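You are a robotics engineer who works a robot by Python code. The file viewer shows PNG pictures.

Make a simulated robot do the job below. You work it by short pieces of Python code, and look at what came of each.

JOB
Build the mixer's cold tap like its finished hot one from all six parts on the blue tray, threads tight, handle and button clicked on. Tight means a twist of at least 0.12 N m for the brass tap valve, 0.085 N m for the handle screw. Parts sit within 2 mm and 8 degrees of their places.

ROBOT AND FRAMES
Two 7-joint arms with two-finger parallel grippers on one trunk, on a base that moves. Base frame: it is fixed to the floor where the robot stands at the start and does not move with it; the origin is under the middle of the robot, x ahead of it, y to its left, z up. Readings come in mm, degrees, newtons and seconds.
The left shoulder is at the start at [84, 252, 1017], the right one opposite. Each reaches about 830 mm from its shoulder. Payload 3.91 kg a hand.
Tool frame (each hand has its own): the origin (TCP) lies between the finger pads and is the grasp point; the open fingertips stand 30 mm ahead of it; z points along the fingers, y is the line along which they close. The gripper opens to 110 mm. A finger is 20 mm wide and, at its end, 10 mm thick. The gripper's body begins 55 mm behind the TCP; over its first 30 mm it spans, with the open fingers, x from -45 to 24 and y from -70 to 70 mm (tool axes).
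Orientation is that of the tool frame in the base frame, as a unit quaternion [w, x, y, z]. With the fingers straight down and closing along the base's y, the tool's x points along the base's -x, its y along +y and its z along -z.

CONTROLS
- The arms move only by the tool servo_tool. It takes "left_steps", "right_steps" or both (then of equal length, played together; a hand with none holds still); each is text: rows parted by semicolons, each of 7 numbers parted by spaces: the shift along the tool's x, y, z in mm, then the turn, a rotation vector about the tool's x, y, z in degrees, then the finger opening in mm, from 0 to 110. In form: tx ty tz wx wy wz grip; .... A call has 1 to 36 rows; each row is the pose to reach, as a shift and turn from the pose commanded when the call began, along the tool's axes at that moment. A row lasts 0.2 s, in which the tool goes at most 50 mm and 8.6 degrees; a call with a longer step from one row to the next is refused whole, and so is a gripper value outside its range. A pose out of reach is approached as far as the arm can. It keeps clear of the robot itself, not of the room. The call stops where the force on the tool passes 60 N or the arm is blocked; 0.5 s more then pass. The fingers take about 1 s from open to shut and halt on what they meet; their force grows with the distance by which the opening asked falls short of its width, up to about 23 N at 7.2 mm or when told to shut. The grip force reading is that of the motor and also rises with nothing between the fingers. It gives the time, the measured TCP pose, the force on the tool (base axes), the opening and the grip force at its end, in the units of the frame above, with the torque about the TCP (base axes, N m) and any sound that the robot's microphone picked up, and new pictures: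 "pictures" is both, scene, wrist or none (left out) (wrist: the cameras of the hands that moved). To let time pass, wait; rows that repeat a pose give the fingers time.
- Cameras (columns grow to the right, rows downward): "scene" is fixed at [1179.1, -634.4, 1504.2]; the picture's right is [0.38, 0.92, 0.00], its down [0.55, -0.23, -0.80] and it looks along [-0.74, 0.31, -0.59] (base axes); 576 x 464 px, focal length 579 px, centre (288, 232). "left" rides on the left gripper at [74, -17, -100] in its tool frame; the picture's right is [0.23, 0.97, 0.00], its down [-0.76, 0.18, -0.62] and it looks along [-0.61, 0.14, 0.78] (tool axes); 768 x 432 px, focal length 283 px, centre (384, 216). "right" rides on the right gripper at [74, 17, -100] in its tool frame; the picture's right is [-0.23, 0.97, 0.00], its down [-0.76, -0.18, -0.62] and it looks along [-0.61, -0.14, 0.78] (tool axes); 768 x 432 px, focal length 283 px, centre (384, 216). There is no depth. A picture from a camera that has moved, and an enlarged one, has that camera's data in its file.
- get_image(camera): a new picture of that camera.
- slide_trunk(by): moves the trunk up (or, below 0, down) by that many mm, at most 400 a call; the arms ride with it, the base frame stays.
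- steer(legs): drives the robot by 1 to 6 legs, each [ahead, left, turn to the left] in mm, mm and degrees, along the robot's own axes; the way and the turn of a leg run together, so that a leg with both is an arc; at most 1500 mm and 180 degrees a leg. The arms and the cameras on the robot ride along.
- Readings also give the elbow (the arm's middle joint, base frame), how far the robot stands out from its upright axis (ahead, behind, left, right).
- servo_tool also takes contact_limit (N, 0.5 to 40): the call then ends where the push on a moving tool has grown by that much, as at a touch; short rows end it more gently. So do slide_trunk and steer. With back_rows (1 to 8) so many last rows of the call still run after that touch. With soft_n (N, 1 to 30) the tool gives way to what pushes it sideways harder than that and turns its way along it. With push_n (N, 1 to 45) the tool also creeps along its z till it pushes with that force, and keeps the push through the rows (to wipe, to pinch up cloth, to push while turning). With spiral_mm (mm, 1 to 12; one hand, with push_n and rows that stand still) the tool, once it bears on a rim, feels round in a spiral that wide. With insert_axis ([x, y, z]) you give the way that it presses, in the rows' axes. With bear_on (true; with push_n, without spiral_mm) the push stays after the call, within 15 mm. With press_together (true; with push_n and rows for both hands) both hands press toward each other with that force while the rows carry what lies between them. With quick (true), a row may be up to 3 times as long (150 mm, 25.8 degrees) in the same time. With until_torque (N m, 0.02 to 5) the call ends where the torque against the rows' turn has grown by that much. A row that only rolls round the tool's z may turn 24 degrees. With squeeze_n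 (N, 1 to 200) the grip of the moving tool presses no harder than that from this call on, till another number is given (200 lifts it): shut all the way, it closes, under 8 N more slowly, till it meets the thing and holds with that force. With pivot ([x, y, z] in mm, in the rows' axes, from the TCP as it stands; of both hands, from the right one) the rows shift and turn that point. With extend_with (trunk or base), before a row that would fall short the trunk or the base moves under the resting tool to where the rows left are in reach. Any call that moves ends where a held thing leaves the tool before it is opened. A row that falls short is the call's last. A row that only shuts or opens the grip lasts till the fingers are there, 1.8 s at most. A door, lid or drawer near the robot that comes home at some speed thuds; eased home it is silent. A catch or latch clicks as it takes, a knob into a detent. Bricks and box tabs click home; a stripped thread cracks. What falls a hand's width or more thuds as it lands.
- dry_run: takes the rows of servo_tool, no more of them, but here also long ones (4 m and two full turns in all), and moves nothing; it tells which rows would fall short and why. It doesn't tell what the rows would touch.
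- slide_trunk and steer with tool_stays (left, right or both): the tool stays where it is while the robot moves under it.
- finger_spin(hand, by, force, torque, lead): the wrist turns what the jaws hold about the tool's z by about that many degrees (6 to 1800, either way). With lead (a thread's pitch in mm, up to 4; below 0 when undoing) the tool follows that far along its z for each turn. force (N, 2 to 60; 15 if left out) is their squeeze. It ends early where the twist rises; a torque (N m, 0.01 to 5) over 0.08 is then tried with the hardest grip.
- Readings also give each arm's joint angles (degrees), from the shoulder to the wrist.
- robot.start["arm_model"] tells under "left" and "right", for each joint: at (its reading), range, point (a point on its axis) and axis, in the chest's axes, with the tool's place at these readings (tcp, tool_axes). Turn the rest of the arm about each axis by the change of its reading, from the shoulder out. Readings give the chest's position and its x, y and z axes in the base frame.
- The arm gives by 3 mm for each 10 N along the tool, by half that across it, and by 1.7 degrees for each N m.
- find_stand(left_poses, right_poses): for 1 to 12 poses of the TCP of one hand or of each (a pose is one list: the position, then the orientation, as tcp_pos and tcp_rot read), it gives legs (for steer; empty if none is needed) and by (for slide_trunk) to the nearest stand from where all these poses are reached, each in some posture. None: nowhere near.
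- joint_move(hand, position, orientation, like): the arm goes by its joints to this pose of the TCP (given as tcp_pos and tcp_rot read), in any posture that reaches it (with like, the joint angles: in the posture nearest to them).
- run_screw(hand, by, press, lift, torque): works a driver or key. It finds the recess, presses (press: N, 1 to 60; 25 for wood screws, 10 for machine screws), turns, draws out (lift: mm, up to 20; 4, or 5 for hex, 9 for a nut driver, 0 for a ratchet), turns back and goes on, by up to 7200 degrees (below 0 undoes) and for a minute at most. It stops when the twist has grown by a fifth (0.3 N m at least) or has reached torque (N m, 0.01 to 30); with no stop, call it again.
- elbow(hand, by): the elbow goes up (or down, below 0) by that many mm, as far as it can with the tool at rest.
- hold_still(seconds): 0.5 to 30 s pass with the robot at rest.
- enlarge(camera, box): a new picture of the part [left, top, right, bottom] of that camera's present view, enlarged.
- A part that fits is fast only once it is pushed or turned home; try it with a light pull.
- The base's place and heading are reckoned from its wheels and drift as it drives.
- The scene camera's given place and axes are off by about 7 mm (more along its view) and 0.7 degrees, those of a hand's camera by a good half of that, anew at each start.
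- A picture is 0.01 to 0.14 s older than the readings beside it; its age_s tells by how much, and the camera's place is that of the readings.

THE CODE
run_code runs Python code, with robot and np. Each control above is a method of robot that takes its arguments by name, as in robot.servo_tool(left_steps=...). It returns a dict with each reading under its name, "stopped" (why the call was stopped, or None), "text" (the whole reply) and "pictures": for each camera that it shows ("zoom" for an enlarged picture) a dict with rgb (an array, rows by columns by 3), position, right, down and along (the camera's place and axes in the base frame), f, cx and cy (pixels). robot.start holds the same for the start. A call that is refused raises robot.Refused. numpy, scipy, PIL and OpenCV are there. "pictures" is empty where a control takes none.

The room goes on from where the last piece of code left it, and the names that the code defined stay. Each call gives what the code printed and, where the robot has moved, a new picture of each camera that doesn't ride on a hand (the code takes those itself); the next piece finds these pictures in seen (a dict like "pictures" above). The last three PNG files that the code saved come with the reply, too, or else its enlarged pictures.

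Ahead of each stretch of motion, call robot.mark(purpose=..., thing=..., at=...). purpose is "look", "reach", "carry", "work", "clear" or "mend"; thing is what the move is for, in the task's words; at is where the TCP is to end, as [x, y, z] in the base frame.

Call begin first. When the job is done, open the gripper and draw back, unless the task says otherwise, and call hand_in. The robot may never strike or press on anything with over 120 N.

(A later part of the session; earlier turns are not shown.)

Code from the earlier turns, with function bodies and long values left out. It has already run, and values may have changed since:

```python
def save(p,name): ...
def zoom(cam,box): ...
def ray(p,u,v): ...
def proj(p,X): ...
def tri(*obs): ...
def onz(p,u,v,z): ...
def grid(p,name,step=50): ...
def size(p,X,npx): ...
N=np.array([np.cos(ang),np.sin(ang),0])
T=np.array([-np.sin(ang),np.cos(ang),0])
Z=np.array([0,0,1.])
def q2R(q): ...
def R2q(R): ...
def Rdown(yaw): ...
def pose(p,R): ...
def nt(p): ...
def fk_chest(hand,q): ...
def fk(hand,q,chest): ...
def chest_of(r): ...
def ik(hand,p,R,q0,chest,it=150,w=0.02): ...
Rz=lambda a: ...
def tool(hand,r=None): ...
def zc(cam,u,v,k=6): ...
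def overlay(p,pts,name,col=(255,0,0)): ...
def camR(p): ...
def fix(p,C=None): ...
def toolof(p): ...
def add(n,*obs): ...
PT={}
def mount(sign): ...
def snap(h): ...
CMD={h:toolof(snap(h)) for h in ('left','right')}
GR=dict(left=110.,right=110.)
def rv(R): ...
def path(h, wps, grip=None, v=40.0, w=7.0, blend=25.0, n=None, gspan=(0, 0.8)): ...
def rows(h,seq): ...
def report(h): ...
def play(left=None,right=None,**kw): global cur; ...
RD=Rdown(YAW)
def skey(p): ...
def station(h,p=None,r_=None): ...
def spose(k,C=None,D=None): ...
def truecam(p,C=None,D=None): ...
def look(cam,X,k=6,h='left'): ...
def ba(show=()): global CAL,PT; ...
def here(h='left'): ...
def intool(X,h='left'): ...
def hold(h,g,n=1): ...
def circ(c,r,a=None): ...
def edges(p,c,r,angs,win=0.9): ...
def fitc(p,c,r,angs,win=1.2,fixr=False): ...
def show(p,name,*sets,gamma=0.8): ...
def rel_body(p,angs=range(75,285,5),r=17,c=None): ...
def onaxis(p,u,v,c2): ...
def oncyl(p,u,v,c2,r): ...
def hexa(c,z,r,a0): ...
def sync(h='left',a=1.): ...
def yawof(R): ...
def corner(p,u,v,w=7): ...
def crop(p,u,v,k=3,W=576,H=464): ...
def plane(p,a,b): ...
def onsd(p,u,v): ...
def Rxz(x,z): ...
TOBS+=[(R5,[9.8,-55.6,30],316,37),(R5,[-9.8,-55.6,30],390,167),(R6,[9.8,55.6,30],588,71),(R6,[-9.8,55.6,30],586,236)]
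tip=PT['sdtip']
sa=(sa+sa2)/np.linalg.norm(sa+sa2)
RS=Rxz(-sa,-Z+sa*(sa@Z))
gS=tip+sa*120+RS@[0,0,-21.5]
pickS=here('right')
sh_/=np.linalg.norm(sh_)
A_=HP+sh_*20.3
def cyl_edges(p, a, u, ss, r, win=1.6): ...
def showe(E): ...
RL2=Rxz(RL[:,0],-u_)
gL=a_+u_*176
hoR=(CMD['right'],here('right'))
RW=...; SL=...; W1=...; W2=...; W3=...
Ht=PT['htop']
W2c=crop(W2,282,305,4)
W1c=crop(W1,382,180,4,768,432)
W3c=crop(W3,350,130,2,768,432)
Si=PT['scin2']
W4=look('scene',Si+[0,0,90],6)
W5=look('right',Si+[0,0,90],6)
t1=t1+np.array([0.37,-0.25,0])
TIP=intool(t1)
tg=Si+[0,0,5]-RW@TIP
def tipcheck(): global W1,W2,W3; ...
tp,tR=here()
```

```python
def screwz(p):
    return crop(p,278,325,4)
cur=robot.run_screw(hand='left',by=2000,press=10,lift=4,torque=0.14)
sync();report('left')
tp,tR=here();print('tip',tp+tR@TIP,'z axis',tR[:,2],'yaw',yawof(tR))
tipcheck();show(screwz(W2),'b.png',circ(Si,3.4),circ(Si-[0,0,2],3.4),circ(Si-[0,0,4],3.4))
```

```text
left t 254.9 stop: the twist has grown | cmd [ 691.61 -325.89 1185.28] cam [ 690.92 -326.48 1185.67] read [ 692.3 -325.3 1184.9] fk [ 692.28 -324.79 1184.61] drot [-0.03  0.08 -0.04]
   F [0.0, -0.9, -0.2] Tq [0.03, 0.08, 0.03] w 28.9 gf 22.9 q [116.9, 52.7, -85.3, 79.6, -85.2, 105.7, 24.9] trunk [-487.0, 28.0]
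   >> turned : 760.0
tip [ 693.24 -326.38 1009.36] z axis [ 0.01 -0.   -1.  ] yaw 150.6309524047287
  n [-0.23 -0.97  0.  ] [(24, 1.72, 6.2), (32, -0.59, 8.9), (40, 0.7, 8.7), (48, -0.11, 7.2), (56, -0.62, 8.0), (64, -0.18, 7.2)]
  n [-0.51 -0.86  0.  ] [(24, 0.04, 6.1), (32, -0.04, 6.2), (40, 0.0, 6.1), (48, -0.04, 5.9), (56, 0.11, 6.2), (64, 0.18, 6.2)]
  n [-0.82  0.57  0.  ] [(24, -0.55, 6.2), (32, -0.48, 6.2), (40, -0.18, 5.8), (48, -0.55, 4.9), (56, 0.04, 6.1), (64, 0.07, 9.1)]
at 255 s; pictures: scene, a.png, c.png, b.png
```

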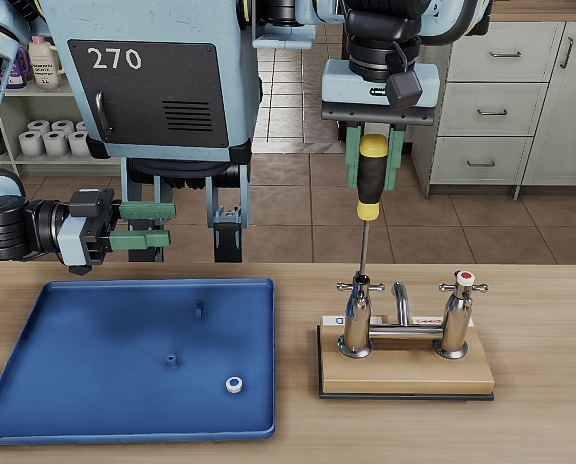

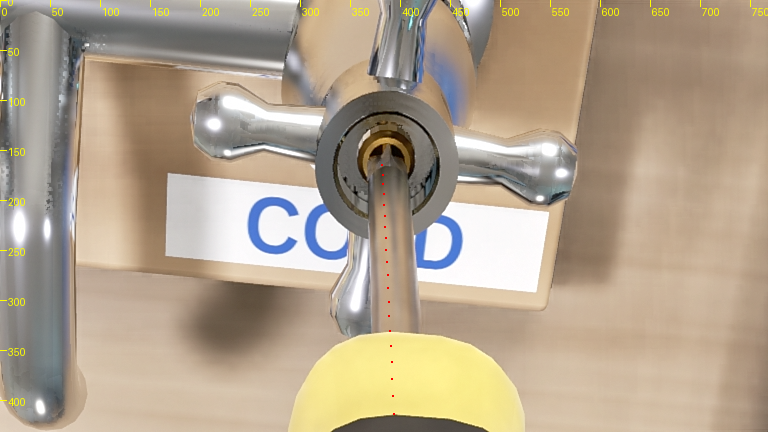

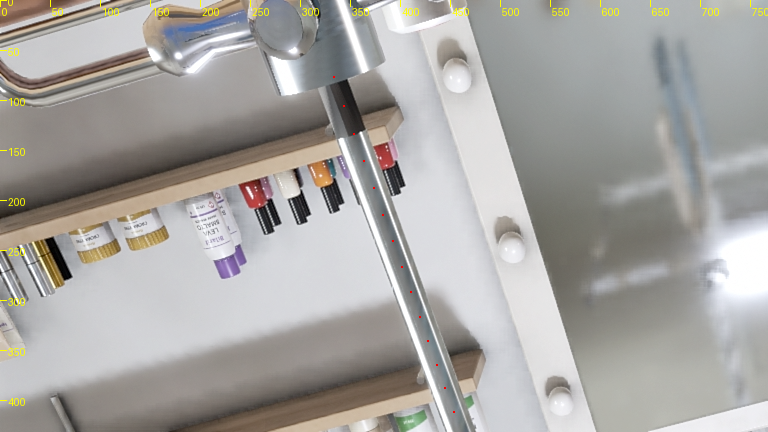

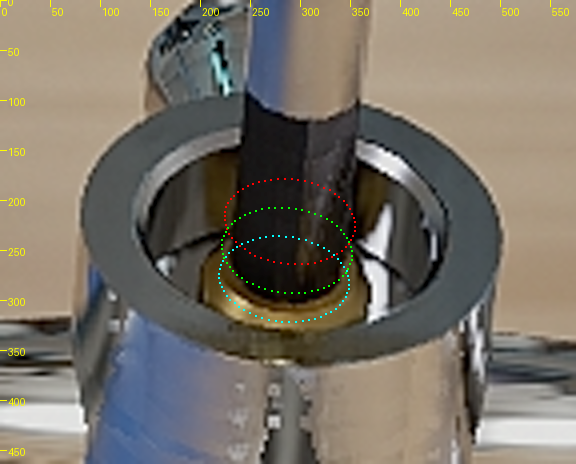

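```python
print(cur['text'][:400]);tp,tR=CMD['left']
seq=[(tp,tR,0)]*3+[(tp,tR@Rz(a),0) for a in np.arange(1,21)*1.2]
play(left=seq,push_n=10,until_torque=0.15)
tp,tR=here();print('tip',tp+tR@TIP,'z axis',tR[:,2],'yaw',yawof(tR))
tipcheck();show(screwz(W2),'b.png',circ(Si,3.4),circ(Si-[0,0,2],3.4),circ(Si-[0,0,4],3.4))
```

```text
time: 254.9
left_tcp_pos: [692.3, -325.3, 1184.9]
left_tcp_rot: [0.0, 0.967, -0.253, 0.006]
left_contact_force: [0.0, -0.9, -0.2]
left_ft_torque: [0.03, 0.08, 0.03]
left_width: 28.9
left_grip_force: 22.9
left_joint angles: [116.9, 52.7, -85.3, 79.6, -85.2, 105.7, 24.9]
left_elbow: [494.5, -100.5, 1284.3]
right_tcp_pos: [525.8, -555.9, 1050.0]
right_tcp_rot: [0.576, -0.41, 0.576, 0.411]
right_conta
left t 257.2 stop: stopped in row 9 (left hand): the torque grew by the amount asked; the commanded pose is now the measured one | cmd [ 692.42 -325.96 1186.  ] cam [ 692.42 -325.96 1186.  ] read [ 692.4 -326.2 1185.1] fk [ 693.07 -325.74 1184.42] drot [0. 0. 0.]
   F [-0.5, 0.3, -1.8] Tq [0.02, 0.01, 0.01] w 28.9 gf 23.0 q [116.6, 52.4, -84.9, 79.2, -85.4, 106.0, 19.9] trunk [-487.0, 28.0]
   >> left joints allow a turn about the tool's z of : [190.0, -150.0]
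   >> stopped in row 9 (left hand) : the torque grew by the amount asked; the commanded pose is now the measured one
tip [ 694.09 -325.97 1009.62] z axis [ 0.01 -0.   -1.  ] yaw 145.53322094568802
  n [-0.32 -0.95  0.  ] [(24, -0.22, 7.9), (32, 0.04, 9.6), (40, -0.88, 7.6), (48, -1.03, 8.1), (56, -0.81, 8.5), (64, -0.77, 8.4)]
  n [-0.51 -0.86  0.  ] [(24, 0.07, 6.1), (32, 0.07, 6.1), (40, 0.15, 6.1), (48, 0.18, 6.2), (56, 0.22, 6.1), (64, 0.29, 6.1)]
  n [-0.82  0.57  0.  ] [(24, -1.06, 6.2), (32, -1.03, 6.1), (40, -0.81, 5.7), (48, -1.25, 4.8), (56, -0.7, 5.9), (64, -0.48, 9.2)]
at 257 s; pictures: scene, a.png, c.png, b.png
```

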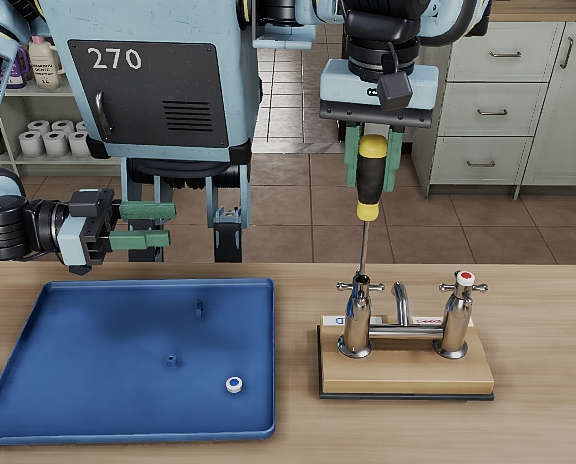

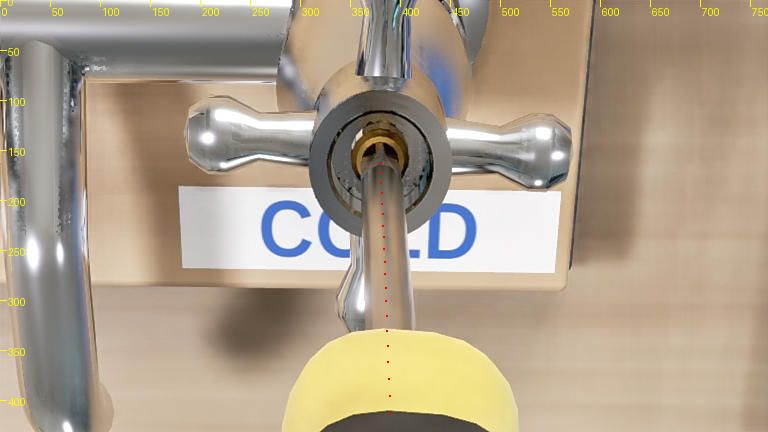

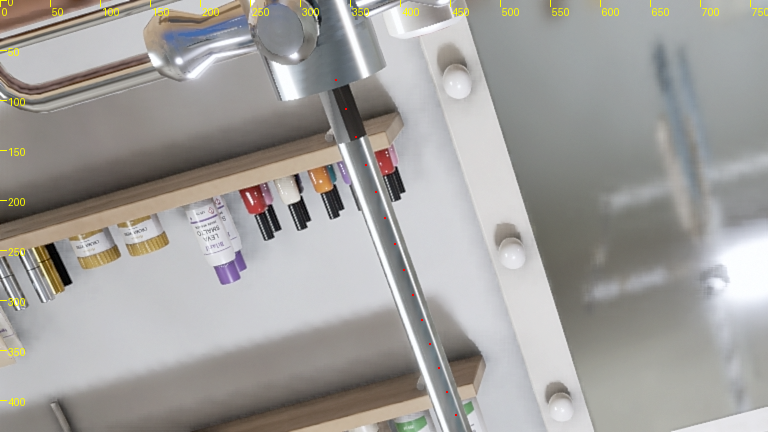

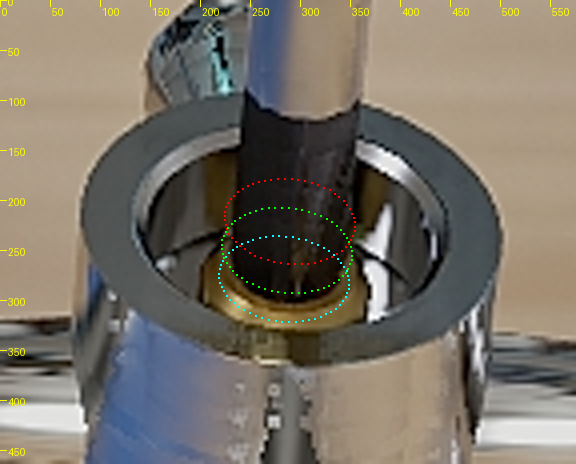

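```python
sync();tp,tR=CMD['left']
pr,Rr=here('right');print('right moved',pr-hoR[1][0])
robot.mark(purpose='carry',thing='screwdriver',at=gL.tolist())
pre=[(tp-tR[:,2]*z_,tR,0) for z_ in (3,10)]
keep=CMD['left'];CMD['left']=pre[-1][:2]
seq=pre+path('left',[(tp+[0,0,50],Rdown(135)),(gL+sh_*150+[45,10,85],Rdown(55)),(gL+sh_*55+[0,0,3],RL2),(gL,RL2)],v=24,w=8.3,blend=20)
CMD['left']=keep
t_=robot.dry_run(left_steps=rows('left',seq))['text'];print(len(seq),t_,[(int(np.linalg.norm(s[0][:2]-Si[:2])),int(s[0][2]-SL)) for s in seq])
if t_.startswith('every'):
    play(left=seq)
    tp,tR=here();print('neck in right tool',intool(tp+tR@[0,0,175.9-120],'right'),here('right')[1].T@tR[:,2])
    U2=look('scene',A_-[0,0,10],2.5,h='right');U3=snap('right')
    tp,tR=here('right');axp=[tp+tR@[120-s,0,20.3] for s in range(0,210,10)]
    show(U2,'a.png',axp);show(U3,'b.png',axp)
    X1=look('scene',Ht,6);show(crop(X1,288,232,3),'c.png',circ(Ht,11),circ(Si-[0,0,3.4],3.4))
```

```text
right moved [ 0.17 -0.28  0.48]
27 every row is in reach [(1, 1013), (1, 1020), (1, 1027), (1, 1044), (5, 1056), (13, 1053), (22, 1049), (31, 1044), (40, 1039), (49, 1035), (58, 1030), (67, 1025), (76, 1021), (85, 1016), (96, 1009), (110, 1000), (123, 991), (137, 982), (151, 973), (164, 964), (178, 955), (192, 946), (206, 937), (223, 932), (245, 930), (259, 929), (265, 929)]
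left t 262.9 stop: None | cmd [ 532.63 -536.09 1105.03] cam [ 534.39 -536.46 1104.45] read [ 533.2 -537.9 1104.5] fk [ 533.41 -538.96 1104.5 ] drot [-0.13 -0.17  0.41]
   F [0.4, 0.0, -0.1] Tq [0.06, -0.01, -0.01] w 28.9 gf 23.0 q [109.9, 30.7, -88.1, 97.2, -84.2, 94.3, -105.4] trunk [-487.0, 28.0]
   >> left joints allow a turn about the tool's z of : [60.0, -280.0]
neck in right tool [-0.56 -1.88 20.1 ] [ 1.   -0.01 -0.  ]
at 263 s; pictures: scene, a.png, b.png, c.png
```

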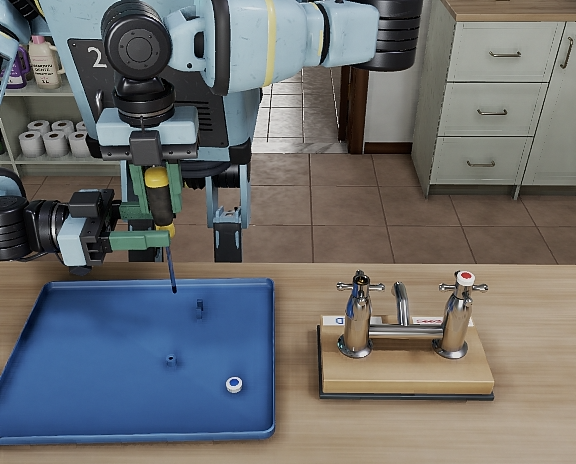

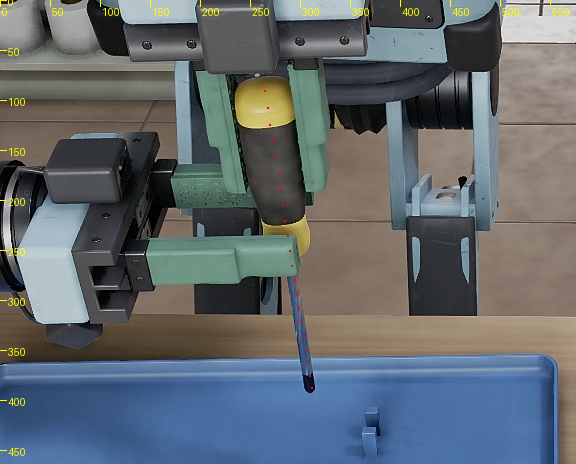

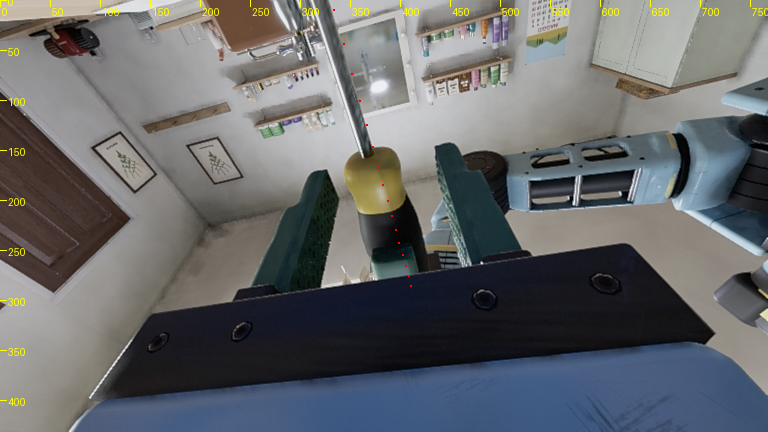

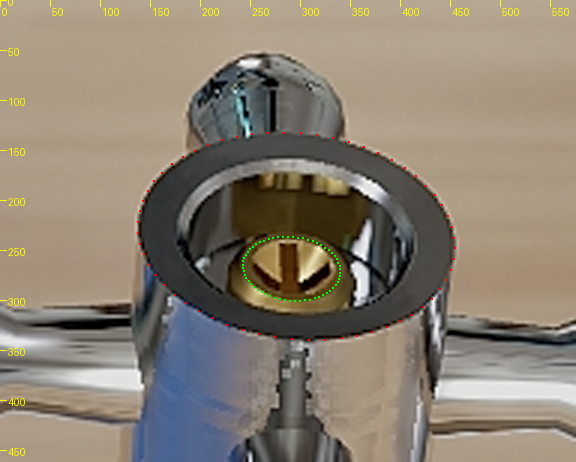

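```python
pr,Rr=CMD['right'];pr=pr+Rr@[0,-2.1,0]
robot.mark(purpose='reach',thing='screwdriver',at=pr.tolist())
play(right=[(pr,Rr,42),(pr,Rr,0)],squeeze_n=200)
if 23<cur['right_width']<30 and cur['right_grip_force']>18:
    robot.mark(purpose='clear',thing='screwdriver',at=gL.tolist())
    play(left=hold('left',48))
    Bt=PT['button'];gb=np.r_[Bt[:2],898.];nn=-RL2[:,0]
    sr=hold('right',0,3)+path('right',[(gS+[0,0,50],RS),(gS+[0,0,7],RS)],v=25,w=7,blend=20)
    tail=[(gb+[0,0,z_],RD,32) for z_ in (19,16,14)]
    sl=path('left',[(gL+nn*85,RL2),(gb+[0,0,110],RD),(gb+[0,0,23],RD)],grip=32,gspan=(0.4,0.8),n=len(sr)-3,blend=30)+tail
    t_=robot.dry_run(left_steps=rows('left',sl),right_steps=rows('right',sr))['text'];print(len(sr),t_)
    for (a,Ra,_),(b,Rb,_) in zip(sl,sr): print(Ra.T@(b+Rb@[-86,0,20.3]-a),end=' ')
    U3=snap('right');tp,tR=here('right');axp=[tp+tR@[120-s,0,20.3] for s in range(0,210,10)];show(U3,'a.png',axp)
    U2=look('scene',A_-[0,0,10],2.5,h='right');show(U2,'b.png',axp)
    z=look('scene',Bt-[0,0,4],6);show(crop(z,288,232,3),'c.png',circ(Bt-[0,0,1.8],11),circ(np.r_[Bt[:2],866.7],11),circ(np.r_[Bt[:2],863.7],7.3))
```

```text
right t 263.6 stop: None | cmd [ 526.99 -555.68 1050.  ] cam [ 528.7  -556.92 1047.16] read [ 527.9 -556.1 1048.5] fk [ 527.67 -557.17 1047.73] drot [-0.04 -0.03 -0.33]
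   F [0.8, 0.0, 0.4] Tq [-0.02, -0.02, 0.01] w 26.6 gf 23.1 q [60.0, 11.0, -53.2, 77.0, 123.9, -50.8, -77.4] trunk [-487.0, 28.0]
   >> right joints allow a turn about the tool's z of : [270.0, -100.0]
left t 264.2 stop: None | cmd [ 532.63 -536.09 1105.03] cam [ 534.22 -537.11 1105.55] read [ 533.1 -537.8 1104.6] fk [ 533.92 -538.32 1103.84] drot [-0.1  -0.02  0.42]
   F [0.4, -0.3, 0.0] Tq [-0.01, -0.04, 0.0] w 48.0 gf 0.1 q [109.8, 30.8, -88.1, 97.1, -84.1, 94.3, -105.4] trunk [-487.0, 28.0]
   >> left_mean force : [-0.05, 0.06, -0.13]
   >> right_mean force : [0.19, 0.04, -0.3]
   >> left joints allow a turn about the tool's z of : [60.0, -280.0]
20 every row is in reach
[  5.55  -0.04 -30.97] [ 20.34  -0.04 -30.97] [ 40.9   -0.04 -30.97] [ 61.83   1.14 -28.  ] [ 79.65   0.49 -24.51] [ 93.02  -4.41 -22.09] [101.72 -14.06 -23.19] [109.45 -25.16 -24.09] [116.99 -37.15 -24.08] [124.31 -50.12 -23.26] [130.79 -62.65 -22.38] [135.5  -71.45 -22.85] [138.72 -76.09 -24.81] [140.81 -79.13 -27.61] [142.84 -83.3  -30.22] [144.8  -88.65 -25.35] [146.35 -94.2   -9.45] [146.82 -95.62   6.97] [146.82 -95.62  19.11] [146.82 -95.62  22.79]
at 264 s; pictures: scene, a.png, b.png, c.png
```

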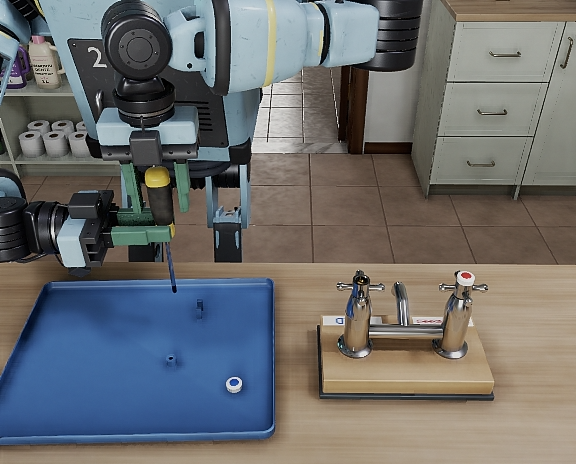

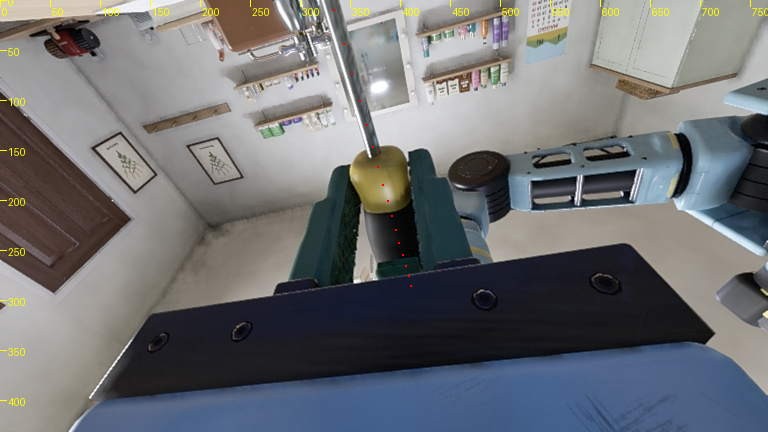

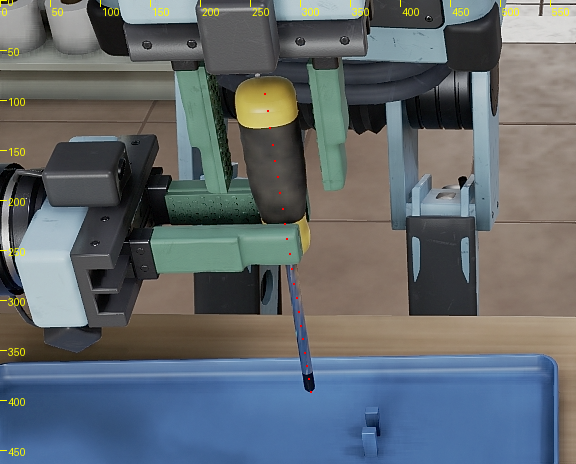

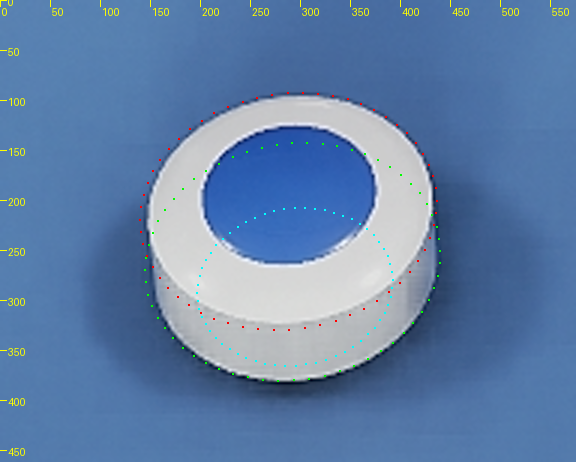

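```python
robot.mark(purpose='carry',thing='screwdriver',at=gS.tolist())
play(left=sl,right=sr)
if not cur['stopped']:
    play(right=path('right',[(gS-[0,0,3],RS)],v=2.5),contact_limit=2.5)
tp,tR=here('right');print(tp-pickS[0])
R4=look('scene',gS-[0,0,20],3,h='right');show(R4,'a.png',[tip+sa*s for s in range(0,210,10)])
Y1=look('left',Bt,4);grid(Y1,'b.png')
Y2=look('scene',Bt+[0,0,5],6);grid(Y2,'c.png')
```

```text
left t 268.7 stop: None | cmd [ 676.92 -495.7   912.  ] cam [ 679.04 -496.04  911.07] read [ 677.6 -496.6  909.8] fk [ 677.58 -498.11  910.04] drot [-0.01  0.18  0.23]
   F [-0.2, 0.6, 0.0] Tq [0.0, -0.02, 0.02] w 31.7 gf 0.1 q [92.1, 28.0, -93.4, 63.6, -95.2, 77.5, -138.8] trunk [-487.0, 28.0]
   >> left joints allow a turn about the tool's z of : [30.0, -310.0]
   >> right joints allow a turn about the tool's z of : [200.0, -150.0]
right t 268.7 stop: None | cmd [ 476.67 -611.63  904.66] cam [ 478.2  -613.04  902.94] read [ 477.6 -612.8  904.4] fk [ 476.01 -613.68  903.72] drot [-0.03  0.17 -0.28]
   F [-0.6, 0.2, 0.2] Tq [-0.01, 0.04, 0.03] w 26.6 gf 22.8 q [92.5, 6.1, -99.3, 79.3, 82.1, -74.9, -22.5] trunk [-487.0, 28.0]
   >> left joints allow a turn about the tool's z of : [30.0, -310.0]
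   >> right joints allow a turn about the tool's z of : [200.0, -150.0]
right t 270.3 stop: stopped in row 6 (right hand): the force on the tool changed by as much as was asked; the commanded pose now lies on the row's line, as far along as the tool got | cmd [ 477.45 -612.2   894.9 ] cam [ 477.45 -612.2   894.9 ] read [ 476.6 -613.8  897.3] fk [ 476.64 -613.41  896.21] drot [0. 0. 0.]
   F [-0.3, -0.1, -0.8] Tq [-0.01, -0.04, -0.05] w 26.6 gf 22.5 q [91.7, 5.8, -99.5, 78.4, 81.6, -74.4, -22.8] trunk [-487.0, 28.0]
   >> right joints allow a turn about the tool's z of : [200.0, -150.0]
   >> stopped in row 6 (right hand) : the force on the tool changed by as much as was asked; the commanded pose now lies on the row's line, as far along as the tool got
[ 0.24 -1.83 -0.26]
at 270 s; pictures: scene, a.png, b.png, c.png
```

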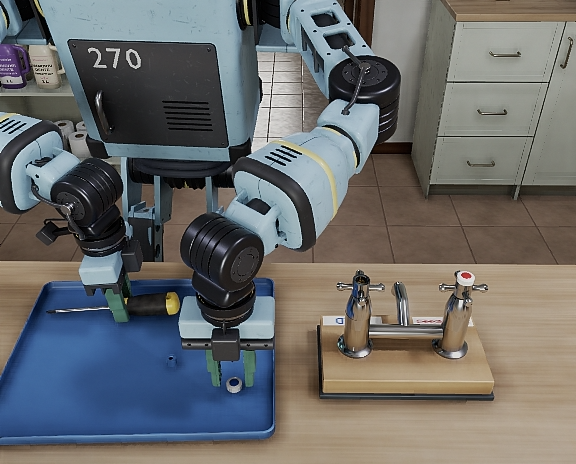

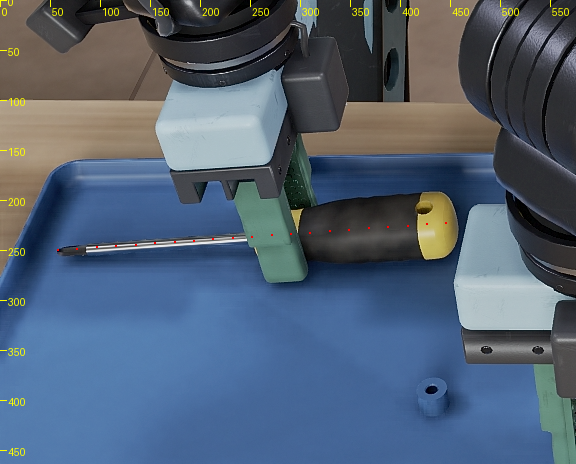

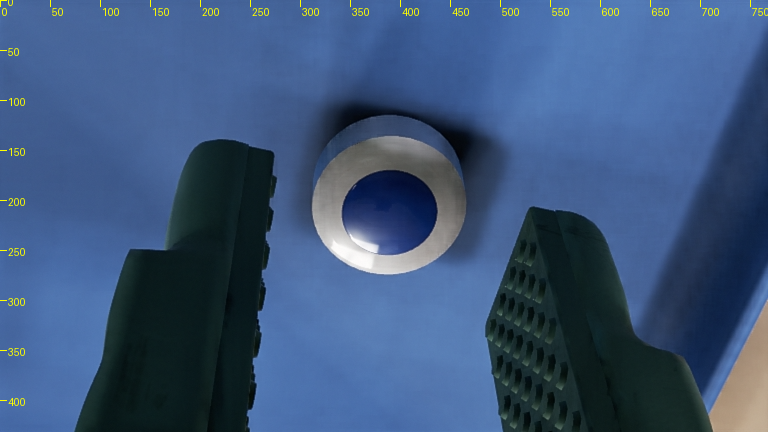

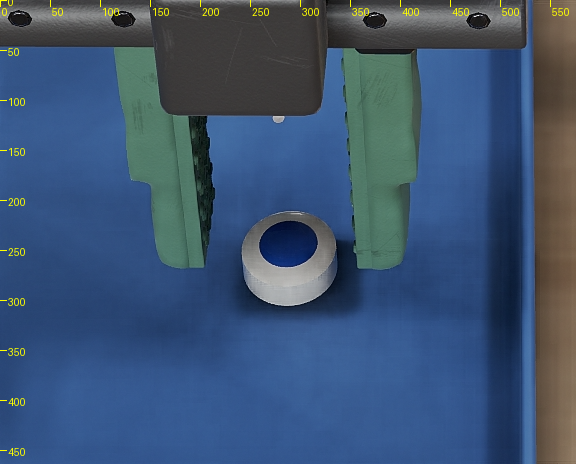

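```python
f=fitc(Y1,onz(fix(Y1),390,213,873.9),6.5,range(0,360,6),0.8);f2=fitc(Y2,np.r_[Bt[:2],873.9],6.5,range(0,360,6),0.8);print(f,f2)
add('bdisc',(Y1,*f[2]),(Y2,*f2[2]));g=31.7/2+0.6;TOBS+=[(Y2,[-9.8,-g,30],204,268),(Y2,[-9.8,g,30],358.5,269)]
ba(['bdisc','button','htop']);Bt=PT['bdisc'];Ht=PT['htop'];print(here()[0],intool(Bt))
sync('left',0.65)
sync('right');pr,Rr=CMD['right'];endR=pr+[0,0,150]-N*40-T*40
robot.mark(purpose='clear',thing='screwdriver',at=endR.tolist())
keep=GR['right'];GR['right']=46
play(right=hold('right',46)+path('right',[(pr-Rr[:,2]*50,Rr),(endR,Rr)],v=30))
gb=np.r_[Bt[:2],897.8]
robot.mark(purpose='reach',thing='blue button',at=gb.tolist())
play(left=path('left',[(gb+[0,0,8],RD),(gb,RD)],grip=28,v=4,blend=3))
Y1=look('left',Bt,4);grid(Y1,'a.png')
Y2=look('scene',Bt+[0,0,5],6);grid(Y2,'b.png')
f=fitc(Y1,Bt,6.5,range(0,360,6),1.5);print(f,intool(f[0]))
```

```text
(array([ 677.09, -495.18,  873.9 ]), np.float64(6.476353506871675), array([389.57, 213.62]), 0.022029329884491133, 60) (array([ 676.64, -495.52,  873.9 ]), np.float64(6.468313338743897), array([288.37, 243.93]), 0.02676431680309843, 60)
cost 211.3 258
left [-5.    0.15 -0.23 -0.09  0.22  0.18] [0.2  0.21 0.22 0.08 0.07 0.06]
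right [ 0.73 -1.17  5.1  -0.23 -0.24 -0.03] [0.37 0.31 0.27 0.11 0.12 0.08]
scene [-4.96  1.74 12.5   0.05 -0.08  0.04] [1.61 1.22 0.9  0.08 0.1  0.08]
ep0 [-8.2   0.99  1.18] [1.09 1.16 0.11]
bdisc [ 676.97 -495.51  874.35] [0.37 0.23 0.48]
button [ 676.9  -495.67  874.3 ] [0.27 0.23 0.29]
htop [ 693.58 -325.26 1015.02] [0.2  0.18 0.26]
  res body left 0 [-0.07  0.97]
  res sdblack left 1 [-0.6  -0.11]
  res tool left 1 [-0.01 -0.82]
  res tool left 1 [ 0.07 -0.7 ]
  res tool scene 1 [0.56 0.11]
  res tool scene 1 [0.73 0.03]
  res tool scene 1 [-0.64 -0.23]
  res tool scene 1 [ 0.58 -0.07]
  res tool scene 1 [ 0.11 -0.56]
  res tool scene 1 [-0.04  0.55]
[ 678.46 -496.42  910.22] [ 1.6   0.37 35.88]
right t 272.7 stop: None | cmd [ 424.69 -634.47 1046.1 ] cam [ 424.84 -632.53 1045.25] read [ 422.9 -633.  1046.8] fk [ 423.05 -633.41 1046.15] drot [ 0.02 -0.18  0.03]
   F [0.0, -0.2, -0.3] Tq [0.01, 0.01, 0.03] w 45.4 gf 0.1 q [104.6, 16.8, -90.6, 100.0, 91.6, -86.4, -14.0] trunk [-487.0, 28.0]
   >> right joints allow a turn about the tool's z of : [190.0, -150.0]
left t 274.1 stop: None | cmd [ 676.97 -495.51  897.8 ] cam [ 678.42 -495.12  897.64] read [ 677.4 -495.2  897.1] fk [ 677.33 -495.45  897.12] drot [-0.    0.2   0.31]
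   F [0.1, 0.0, 0.5] Tq [-0.02, 0.04, 0.03] w 29.0 gf 0.1 q [90.9, 27.8, -93.7, 62.8, -95.7, 76.3, -139.1] trunk [-487.0, 28.0]
   >> left joints allow a turn about the tool's z of : [30.0, -310.0]
(array([ 676.68, -495.64,  874.35]), np.float64(6.415189471039939), array([381.69, 214.05]), 0.023718608285218323, 60) [ 0.89 -0.85 23.03]
at 274 s; pictures: scene, a.png, b.png
```

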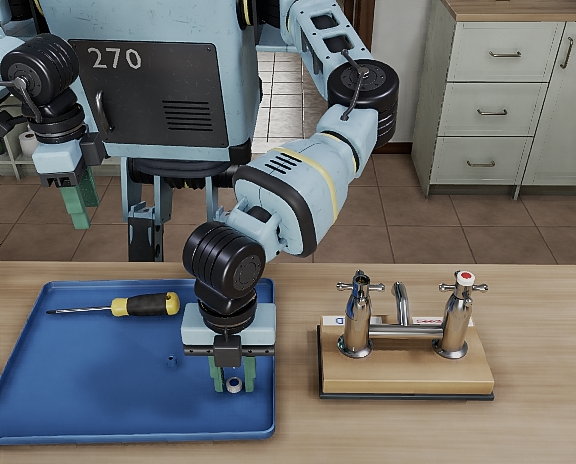

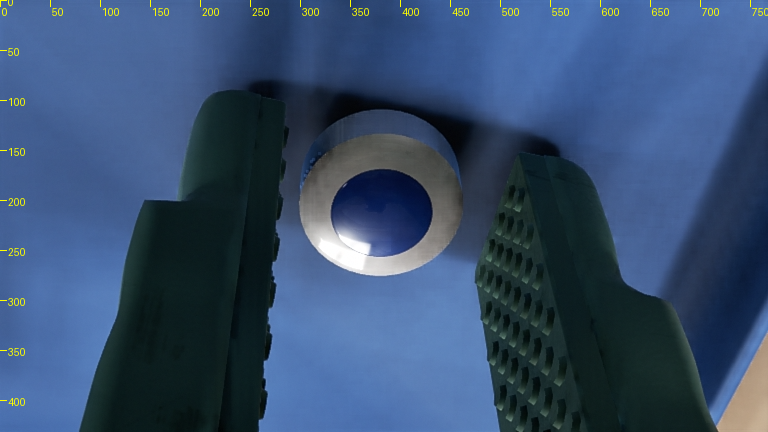

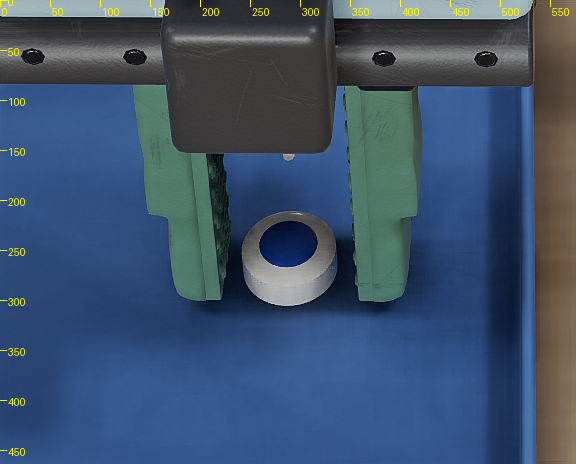

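```python
p0=CMD['left'][0]+[0,0,1.3]+RD@[0.4,-0.4,0]
play(left=[(p0,RD,28),(p0,RD,0)],squeeze_n=200)
Y1=look('left',Bt,4);tp,tR=here()
f=fitc(Y1,np.r_[(tp+tR@[0.5,0,23])[:2],874.3],6.45,range(0,360,6),1.5);boff=intool(f[0]);print(f,boff)
c=np.r_[Ht[:2],0]-RD@[boff[0],0.15,0]
zseat=Ht[2]+(874.3-866.4)+boff[2];print('seat tcp z',zseat)
robot.mark(purpose='carry',thing='blue button',at=[c[0],c[1],zseat])
seq=path('left',[(np.r_[p0[:2],1030],RD),(c+[0,0,1112],RD),(c+[0,0,zseat+24],RD)],blend=45,v=36)
seq+=[(c+[0,0,zseat+z_],RD,0) for z_ in (18,14,11)]
print([(int(np.linalg.norm(s[0][:2]-Si[:2])),int(s[0][2]-36)) for s in seq])
if 18<cur['left_width']<23:
    play(left=seq)
    Y3=look('left',Ht+[0,0,8],5);grid(Y3,'a.png')
    Y4=look('scene',Ht+[0,0,8],6);grid(Y4,'b.png')
    Y5=look('left',Ht+[0,0,-25],2.5);grid(Y5,'c.png')
```

```text
left t 274.8 stop: None | cmd [ 676.45 -495.73  899.1 ] cam [ 678.04 -494.85  899.07] read [ 677.  -496.3  897.5] fk [ 677.22 -496.27  898.63] drot [-0.07  0.19  0.31]
   F [0.3, 0.5, 0.2] Tq [-0.03, 0.0, -0.01] w 19.5 gf 22.9 q [91.0, 27.8, -93.6, 62.9, -95.7, 76.4, -139.1] trunk [-487.0, 28.0]
   >> left joints allow a turn about the tool's z of : [30.0, -310.0]
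(array([ 677.16, -495.39,  874.3 ]), np.float64(6.454187126548415), array([383.72, 215.23]), 0.02383622294662402, 60) [ 0.33  0.1  23.99]
seat tcp z 1046.9024680658304
[(171, 873), (171, 897), (171, 930), (170, 963), (159, 989), (138, 1009), (108, 1023), (78, 1038), (49, 1052), (19, 1066), (0, 1062), (0, 1042), (0, 1034), (0, 1028), (0, 1024), (0, 1021)]
left t 278.3 stop: None | cmd [ 693.83 -325.52 1057.9 ] cam [ 694.96 -326.81 1055.41] read [ 694.3 -327.2 1056.9] fk [ 694.01 -326.77 1055.34] drot [-0.05  0.23  0.3 ]
   F [-0.7, 0.5, -0.3] Tq [0.01, 0.0, -0.01] w 19.5 gf 23.3 q [104.5, 55.3, -89.2, 83.8, -89.5, 91.6, -146.6] trunk [-487.0, 28.0]
   >> left joints allow a turn about the tool's z of : [20.0, -320.0]
at 278 s; pictures: scene, a.png, b.png, c.png
```

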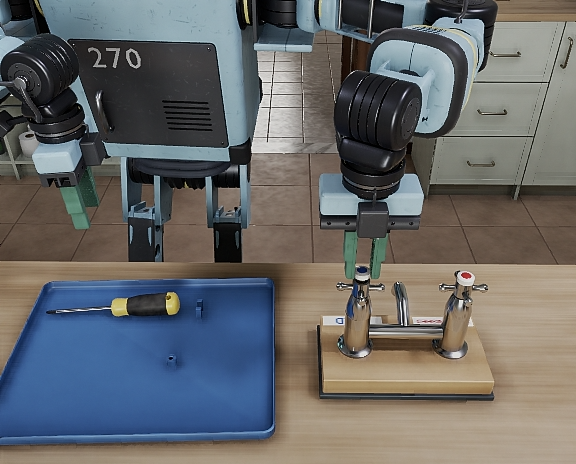

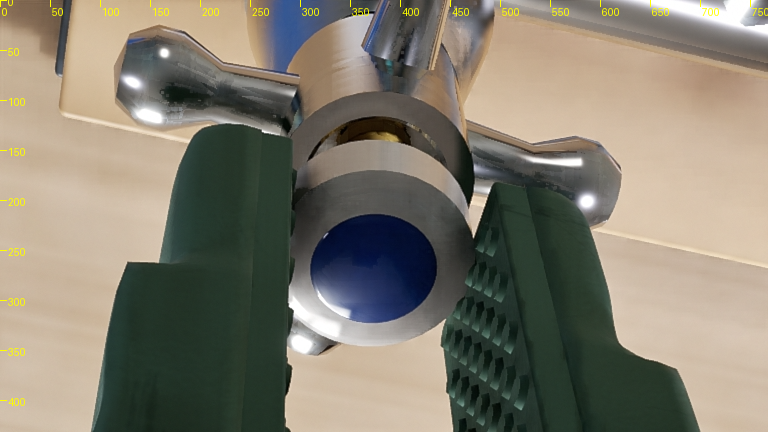

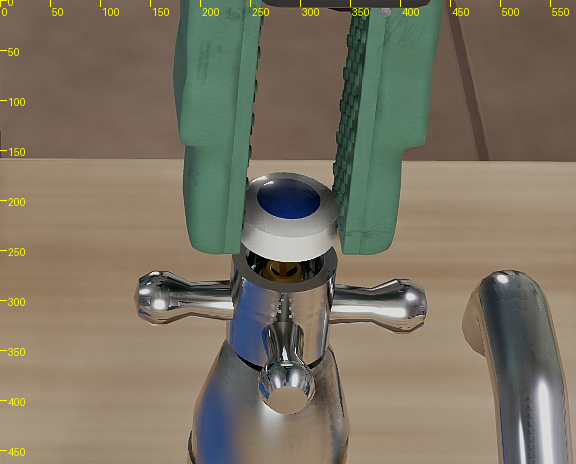

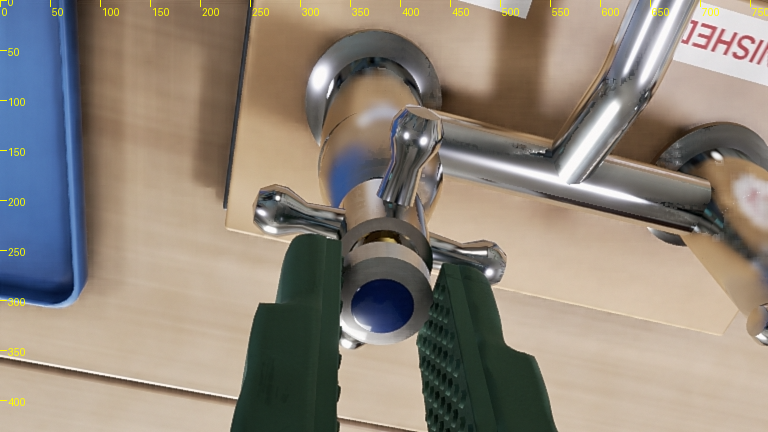

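```python
tp,tR=here()
f=fitc(Y3,Ht,11,range(100,225,4),1.8,fixr=True);print(f);add('htop',(Y3,*f[2]));add('labA',corner(Y5,526,18))
fa=fitc(Y3,tp+tR@boff,6.45,range(0,360,6),1.2);fb=fitc(Y4,onz(fix(Y4),288.5,199,(tp+tR@boff)[2]),6.45,range(-120,120,6),0.8,fixr=True);print(fa,fb)
add('bheld',(Y3,*fa[2]),(Y4,*fb[2]));g=19.5/2+0.6;TOBS+=[(Y4,[-9.8,-g,30],239.5,254),(Y4,[-9.8,g,30],343.5,254)]
ba(['bheld','htop']);Ht=PT['htop'];d=Ht-PT['bheld'];print(d,intool(PT['bheld']));d[2]=0
p0=CMD['left'][0]+0.75*d
if np.linalg.norm(d)<2.5:
    play(left=path('left',[(p0-[0,0,2],RD),(np.r_[p0[:2],zseat-3],RD)],v=1.8,blend=1),contact_limit=4)
    Y3=look('left',Ht+[0,0,8],5);grid(Y3,'a.png')
    Y4=look('scene',Ht+[0,0,8],6);show(crop(Y4,288,245,2),'b.png',circ(Ht,11),circ(Ht+[0,0,7.9],6.45))
    print(here()[0],intool(Ht))
```

```text
(array([ 693.66, -326.  , 1015.02]), np.float64(11.0), array([375.89, 184.29]), 0.01822169867621959, 32)
(array([ 694.28, -326.81, 1032.17]), np.float64(6.462215050317201), array([373.67, 270.07]), 0.023672708615716687, 60) (array([ 694.15, -326.14, 1032.17]), np.float64(6.45), array([288.74, 198.67]), 0.04650103323740762, 40)
cost 216.1 267
left [-5.02  0.14 -0.22 -0.1   0.23  0.19] [0.2  0.21 0.22 0.08 0.07 0.06]
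right [ 0.73 -1.18  5.1  -0.23 -0.24 -0.04] [0.37 0.31 0.27 0.11 0.12 0.08]
scene [-4.95  1.74 12.64  0.05 -0.08  0.04] [1.61 1.21 0.89 0.08 0.1  0.08]
ep0 [-8.21  0.93  1.18] [1.08 1.16 0.11]
bheld [ 694.22 -326.21 1032.25] [0.25 0.22 0.31]
htop [ 693.61 -325.34 1015.08] [0.18 0.17 0.24]
  res body left 0 [-0.07  0.96]
  res sdblack left 1 [-0.59 -0.11]
  res tool left 1 [-0.01 -0.82]
  res tool left 1 [ 0.07 -0.7 ]
  res tool scene 1 [0.56 0.11]
  res tool scene 1 [0.74 0.03]
  res tool scene 1 [-0.64 -0.24]
  res tool scene 1 [ 0.58 -0.08]
  res tool scene 1 [ 0.12 -0.55]
  res tool scene 1 [-0.04  0.55]
[ -0.61   0.86 -17.17] [ 0.42  0.06 23.81]
left t 280.6 stop: stopped in row 9 (left hand): the force on the tool changed by as much as was asked; the commanded pose now lies on the row's line, as far along as the tool got | cmd [ 694.2  -324.4  1049.06] cam [ 694.2  -324.4  1049.06] read [ 693.3 -324.2 1047.6] fk [ 692.99 -325.41 1047.77] drot [0. 0. 0.]
   F [0.7, -0.2, 0.5] Tq [0.03, 0.02, -0.02] w 19.5 gf 22.7 q [103.7, 55.6, -89.3, 84.2, -89.9, 90.8, -146.5] trunk [-487.0, 27.0]
   >> left joints allow a turn about the tool's z of : [20.0, -310.0]
   >> stopped in row 9 (left hand) : the force on the tool changed by as much as was asked; the commanded pose now lies on the row's line, as far along as the tool got
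[ 693.75 -324.3  1048.33] [-0.35 -0.95 33.25]
at 281 s; pictures: scene, a.png, b.png
```

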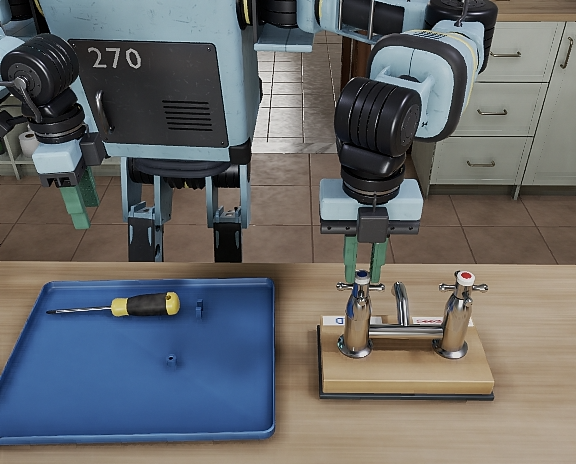

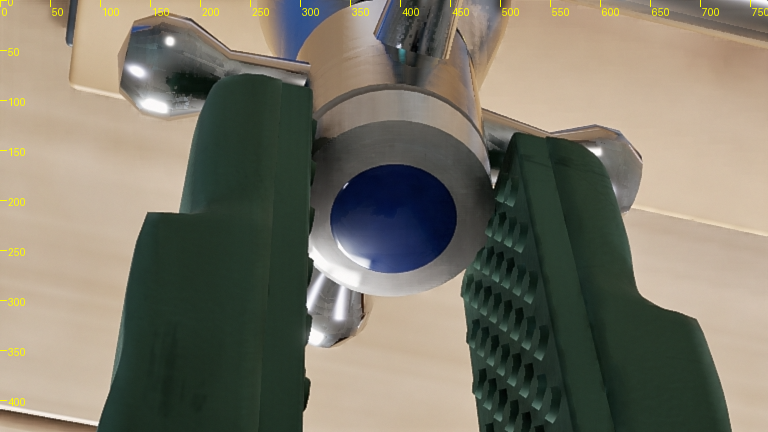

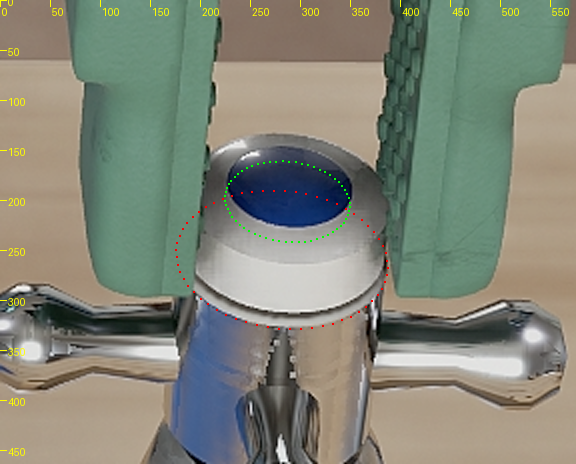

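```python
sync();tp,tR=CMD['left']
robot.mark(purpose='work',thing='blue button',at=(tp-[0,0,1.7]).tolist())
play(left=[(tp+tR@[-0.1,-0.2,0],tR,0)]*5,push_n=14)
Y3=look('left',Ht+[0,0,8],5);grid(Y3,'a.png')
Y4=look('scene',Ht+[0,0,8],6);show(crop(Y4,288,245,2),'b.png',circ(Ht,11),circ(Ht+[0,0,7.9],6.45))
print(here()[0],intool(Ht))
```

```text
left t 281.7 stop: None | cmd [ 693.73 -324.75 1046.16] cam [ 693.73 -324.75 1046.16] read [ 693.7 -325.7 1047.2] fk [ 694.99 -324.67 1046.53] drot [0. 0. 0.]
   F [0.4, 1.8, 14.1] Tq [0.06, -0.02, -0.03] w 19.5 gf 22.7 q [103.4, 55.5, -89.2, 84.0, -90.2, 90.4, -146.6] trunk [-487.0, 27.0]
   >> left_mean force : [0.32, 1.83, 13.33]
   >> right_mean force : [0.02, -0.38, 0.15]
   >> left joints allow a turn about the tool's z of : [20.0, -320.0]
   >> heard : snap
[ 693.72 -325.23 1046.68] [ 0.12 -0.07 31.6 ]
at 282 s; pictures: scene, a.png, b.png
```

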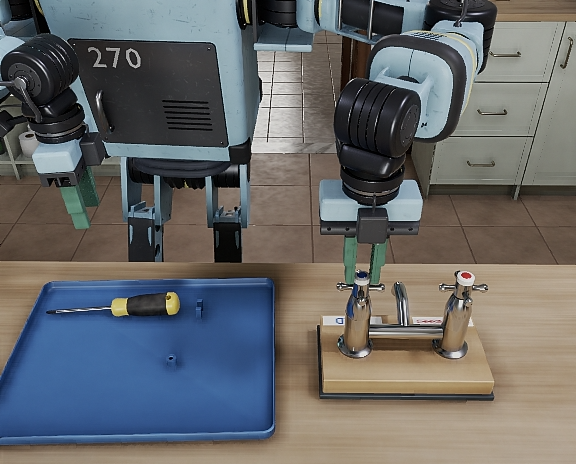

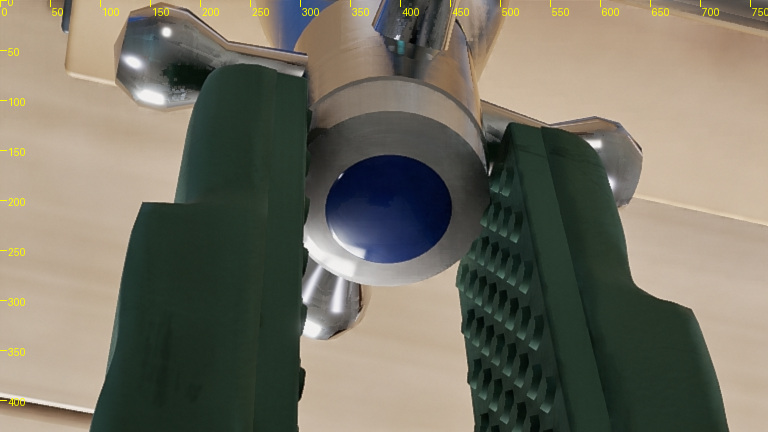

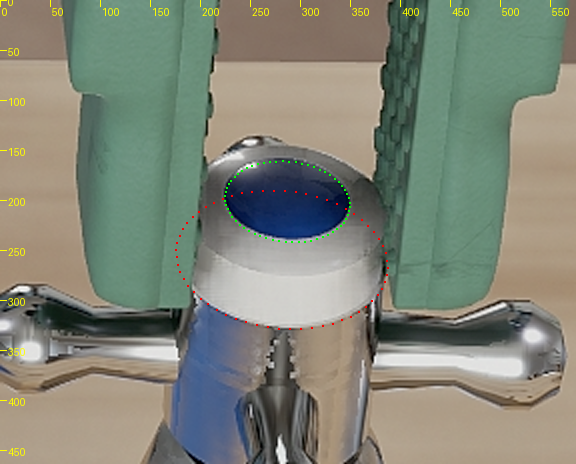

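```python
sync()
dz=0.7
for i in range(4):
    tp,tR=CMD['left']
    play(left=[(tp+[0,0,dz],tR,0)]*3)
    fz=cur.get('left_mean force',cur['left_contact_force'])[2]
    if fz<-1.0 or 'heard' in cur: break
    dz=max(0.4,(fz+1.5)*0.27)
Y4=look('scene',Ht+[0,0,8],6);show(crop(Y4,288,245,2),'b.png',circ(Ht,11),circ(Ht+[0,0,7.9],6.45))
```

```text
left t 282.4 stop: None | cmd [ 693.72 -325.23 1047.38] cam [ 693.74 -324.77 1046.07] read [ 693.6 -325.7 1047.2] fk [ 695.07 -324.66 1046.42] drot [ 0.07  0.01 -0.06]
   F [0.3, 2.4, 13.1] Tq [0.05, -0.03, 0.02] w 19.5 gf 23.3 q [103.4, 55.5, -89.2, 84.0, -90.2, 90.4, -146.6] trunk [-487.0, 27.0]
   >> left_mean force : [-0.03, 2.36, 12.81]
   >> right_mean force : [-0.16, 0.01, -0.57]
   >> left joints allow a turn about the tool's z of : [20.0, -320.0]
left t 283.1 stop: None | cmd [ 693.72 -325.23 1051.25] cam [ 694.55 -326.35 1046.61] read [ 693.8 -325.6 1047.3] fk [ 692.82 -325.78 1047.01] drot [ 0.06  0.06 -0.11]
   F [-0.9, -2.0, 4.4] Tq [-0.02, -0.02, 0.01] w 19.5 gf 22.5 q [103.5, 55.6, -89.1, 84.1, -90.0, 90.5, -146.7] trunk [-487.0, 27.0]
   >> left_mean force : [-1.1, -0.35, 5.43]
   >> right_mean force : [0.29, 0.22, 0.58]
   >> left joints allow a turn about the tool's z of : [20.0, -320.0]
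left t 283.8 stop: None | cmd [ 693.72 -325.23 1053.12] cam [ 694.5  -326.25 1046.53] read [ 693.7 -325.5 1047.3] fk [ 692.65 -325.06 1046.82] drot [ 0.06 -0.03 -0.1 ]
   F [1.6, -3.6, 0.6] Tq [-0.06, -0.08, 0.02] w 19.5 gf 23.0 q [103.5, 55.8, -89.1, 84.4, -90.1, 90.5, -146.5] trunk [-487.0, 27.0]
   >> left_mean force : [0.68, -2.42, 0.94]
   >> right_mean force : [-0.4, -0.17, -0.1]
   >> left joints allow a turn about the tool's z of : [20.0, -320.0]
left t 284.5 stop: None | cmd [ 693.72 -325.23 1053.78] cam [ 693.73 -324.79 1048.72] read [ 693.8 -325.7 1047.3] fk [ 692.54 -326.1  1046.84] drot [ 0.08  0.13 -0.08]
   F [0.0, -0.9, -0.7] Tq [0.0, -0.05, 0.01] w 19.5 gf 22.6 q [103.5, 55.5, -89.1, 84.2, -90.1, 90.7, -146.5] trunk [-487.0, 27.0]
   >> left_mean force : [0.26, -1.51, -0.83]
   >> right_mean force : [-0.01, 0.39, 0.59]
   >> left joints allow a turn about the tool's z of : [20.0, -310.0]
at 285 s; pictures: scene, b.png
```

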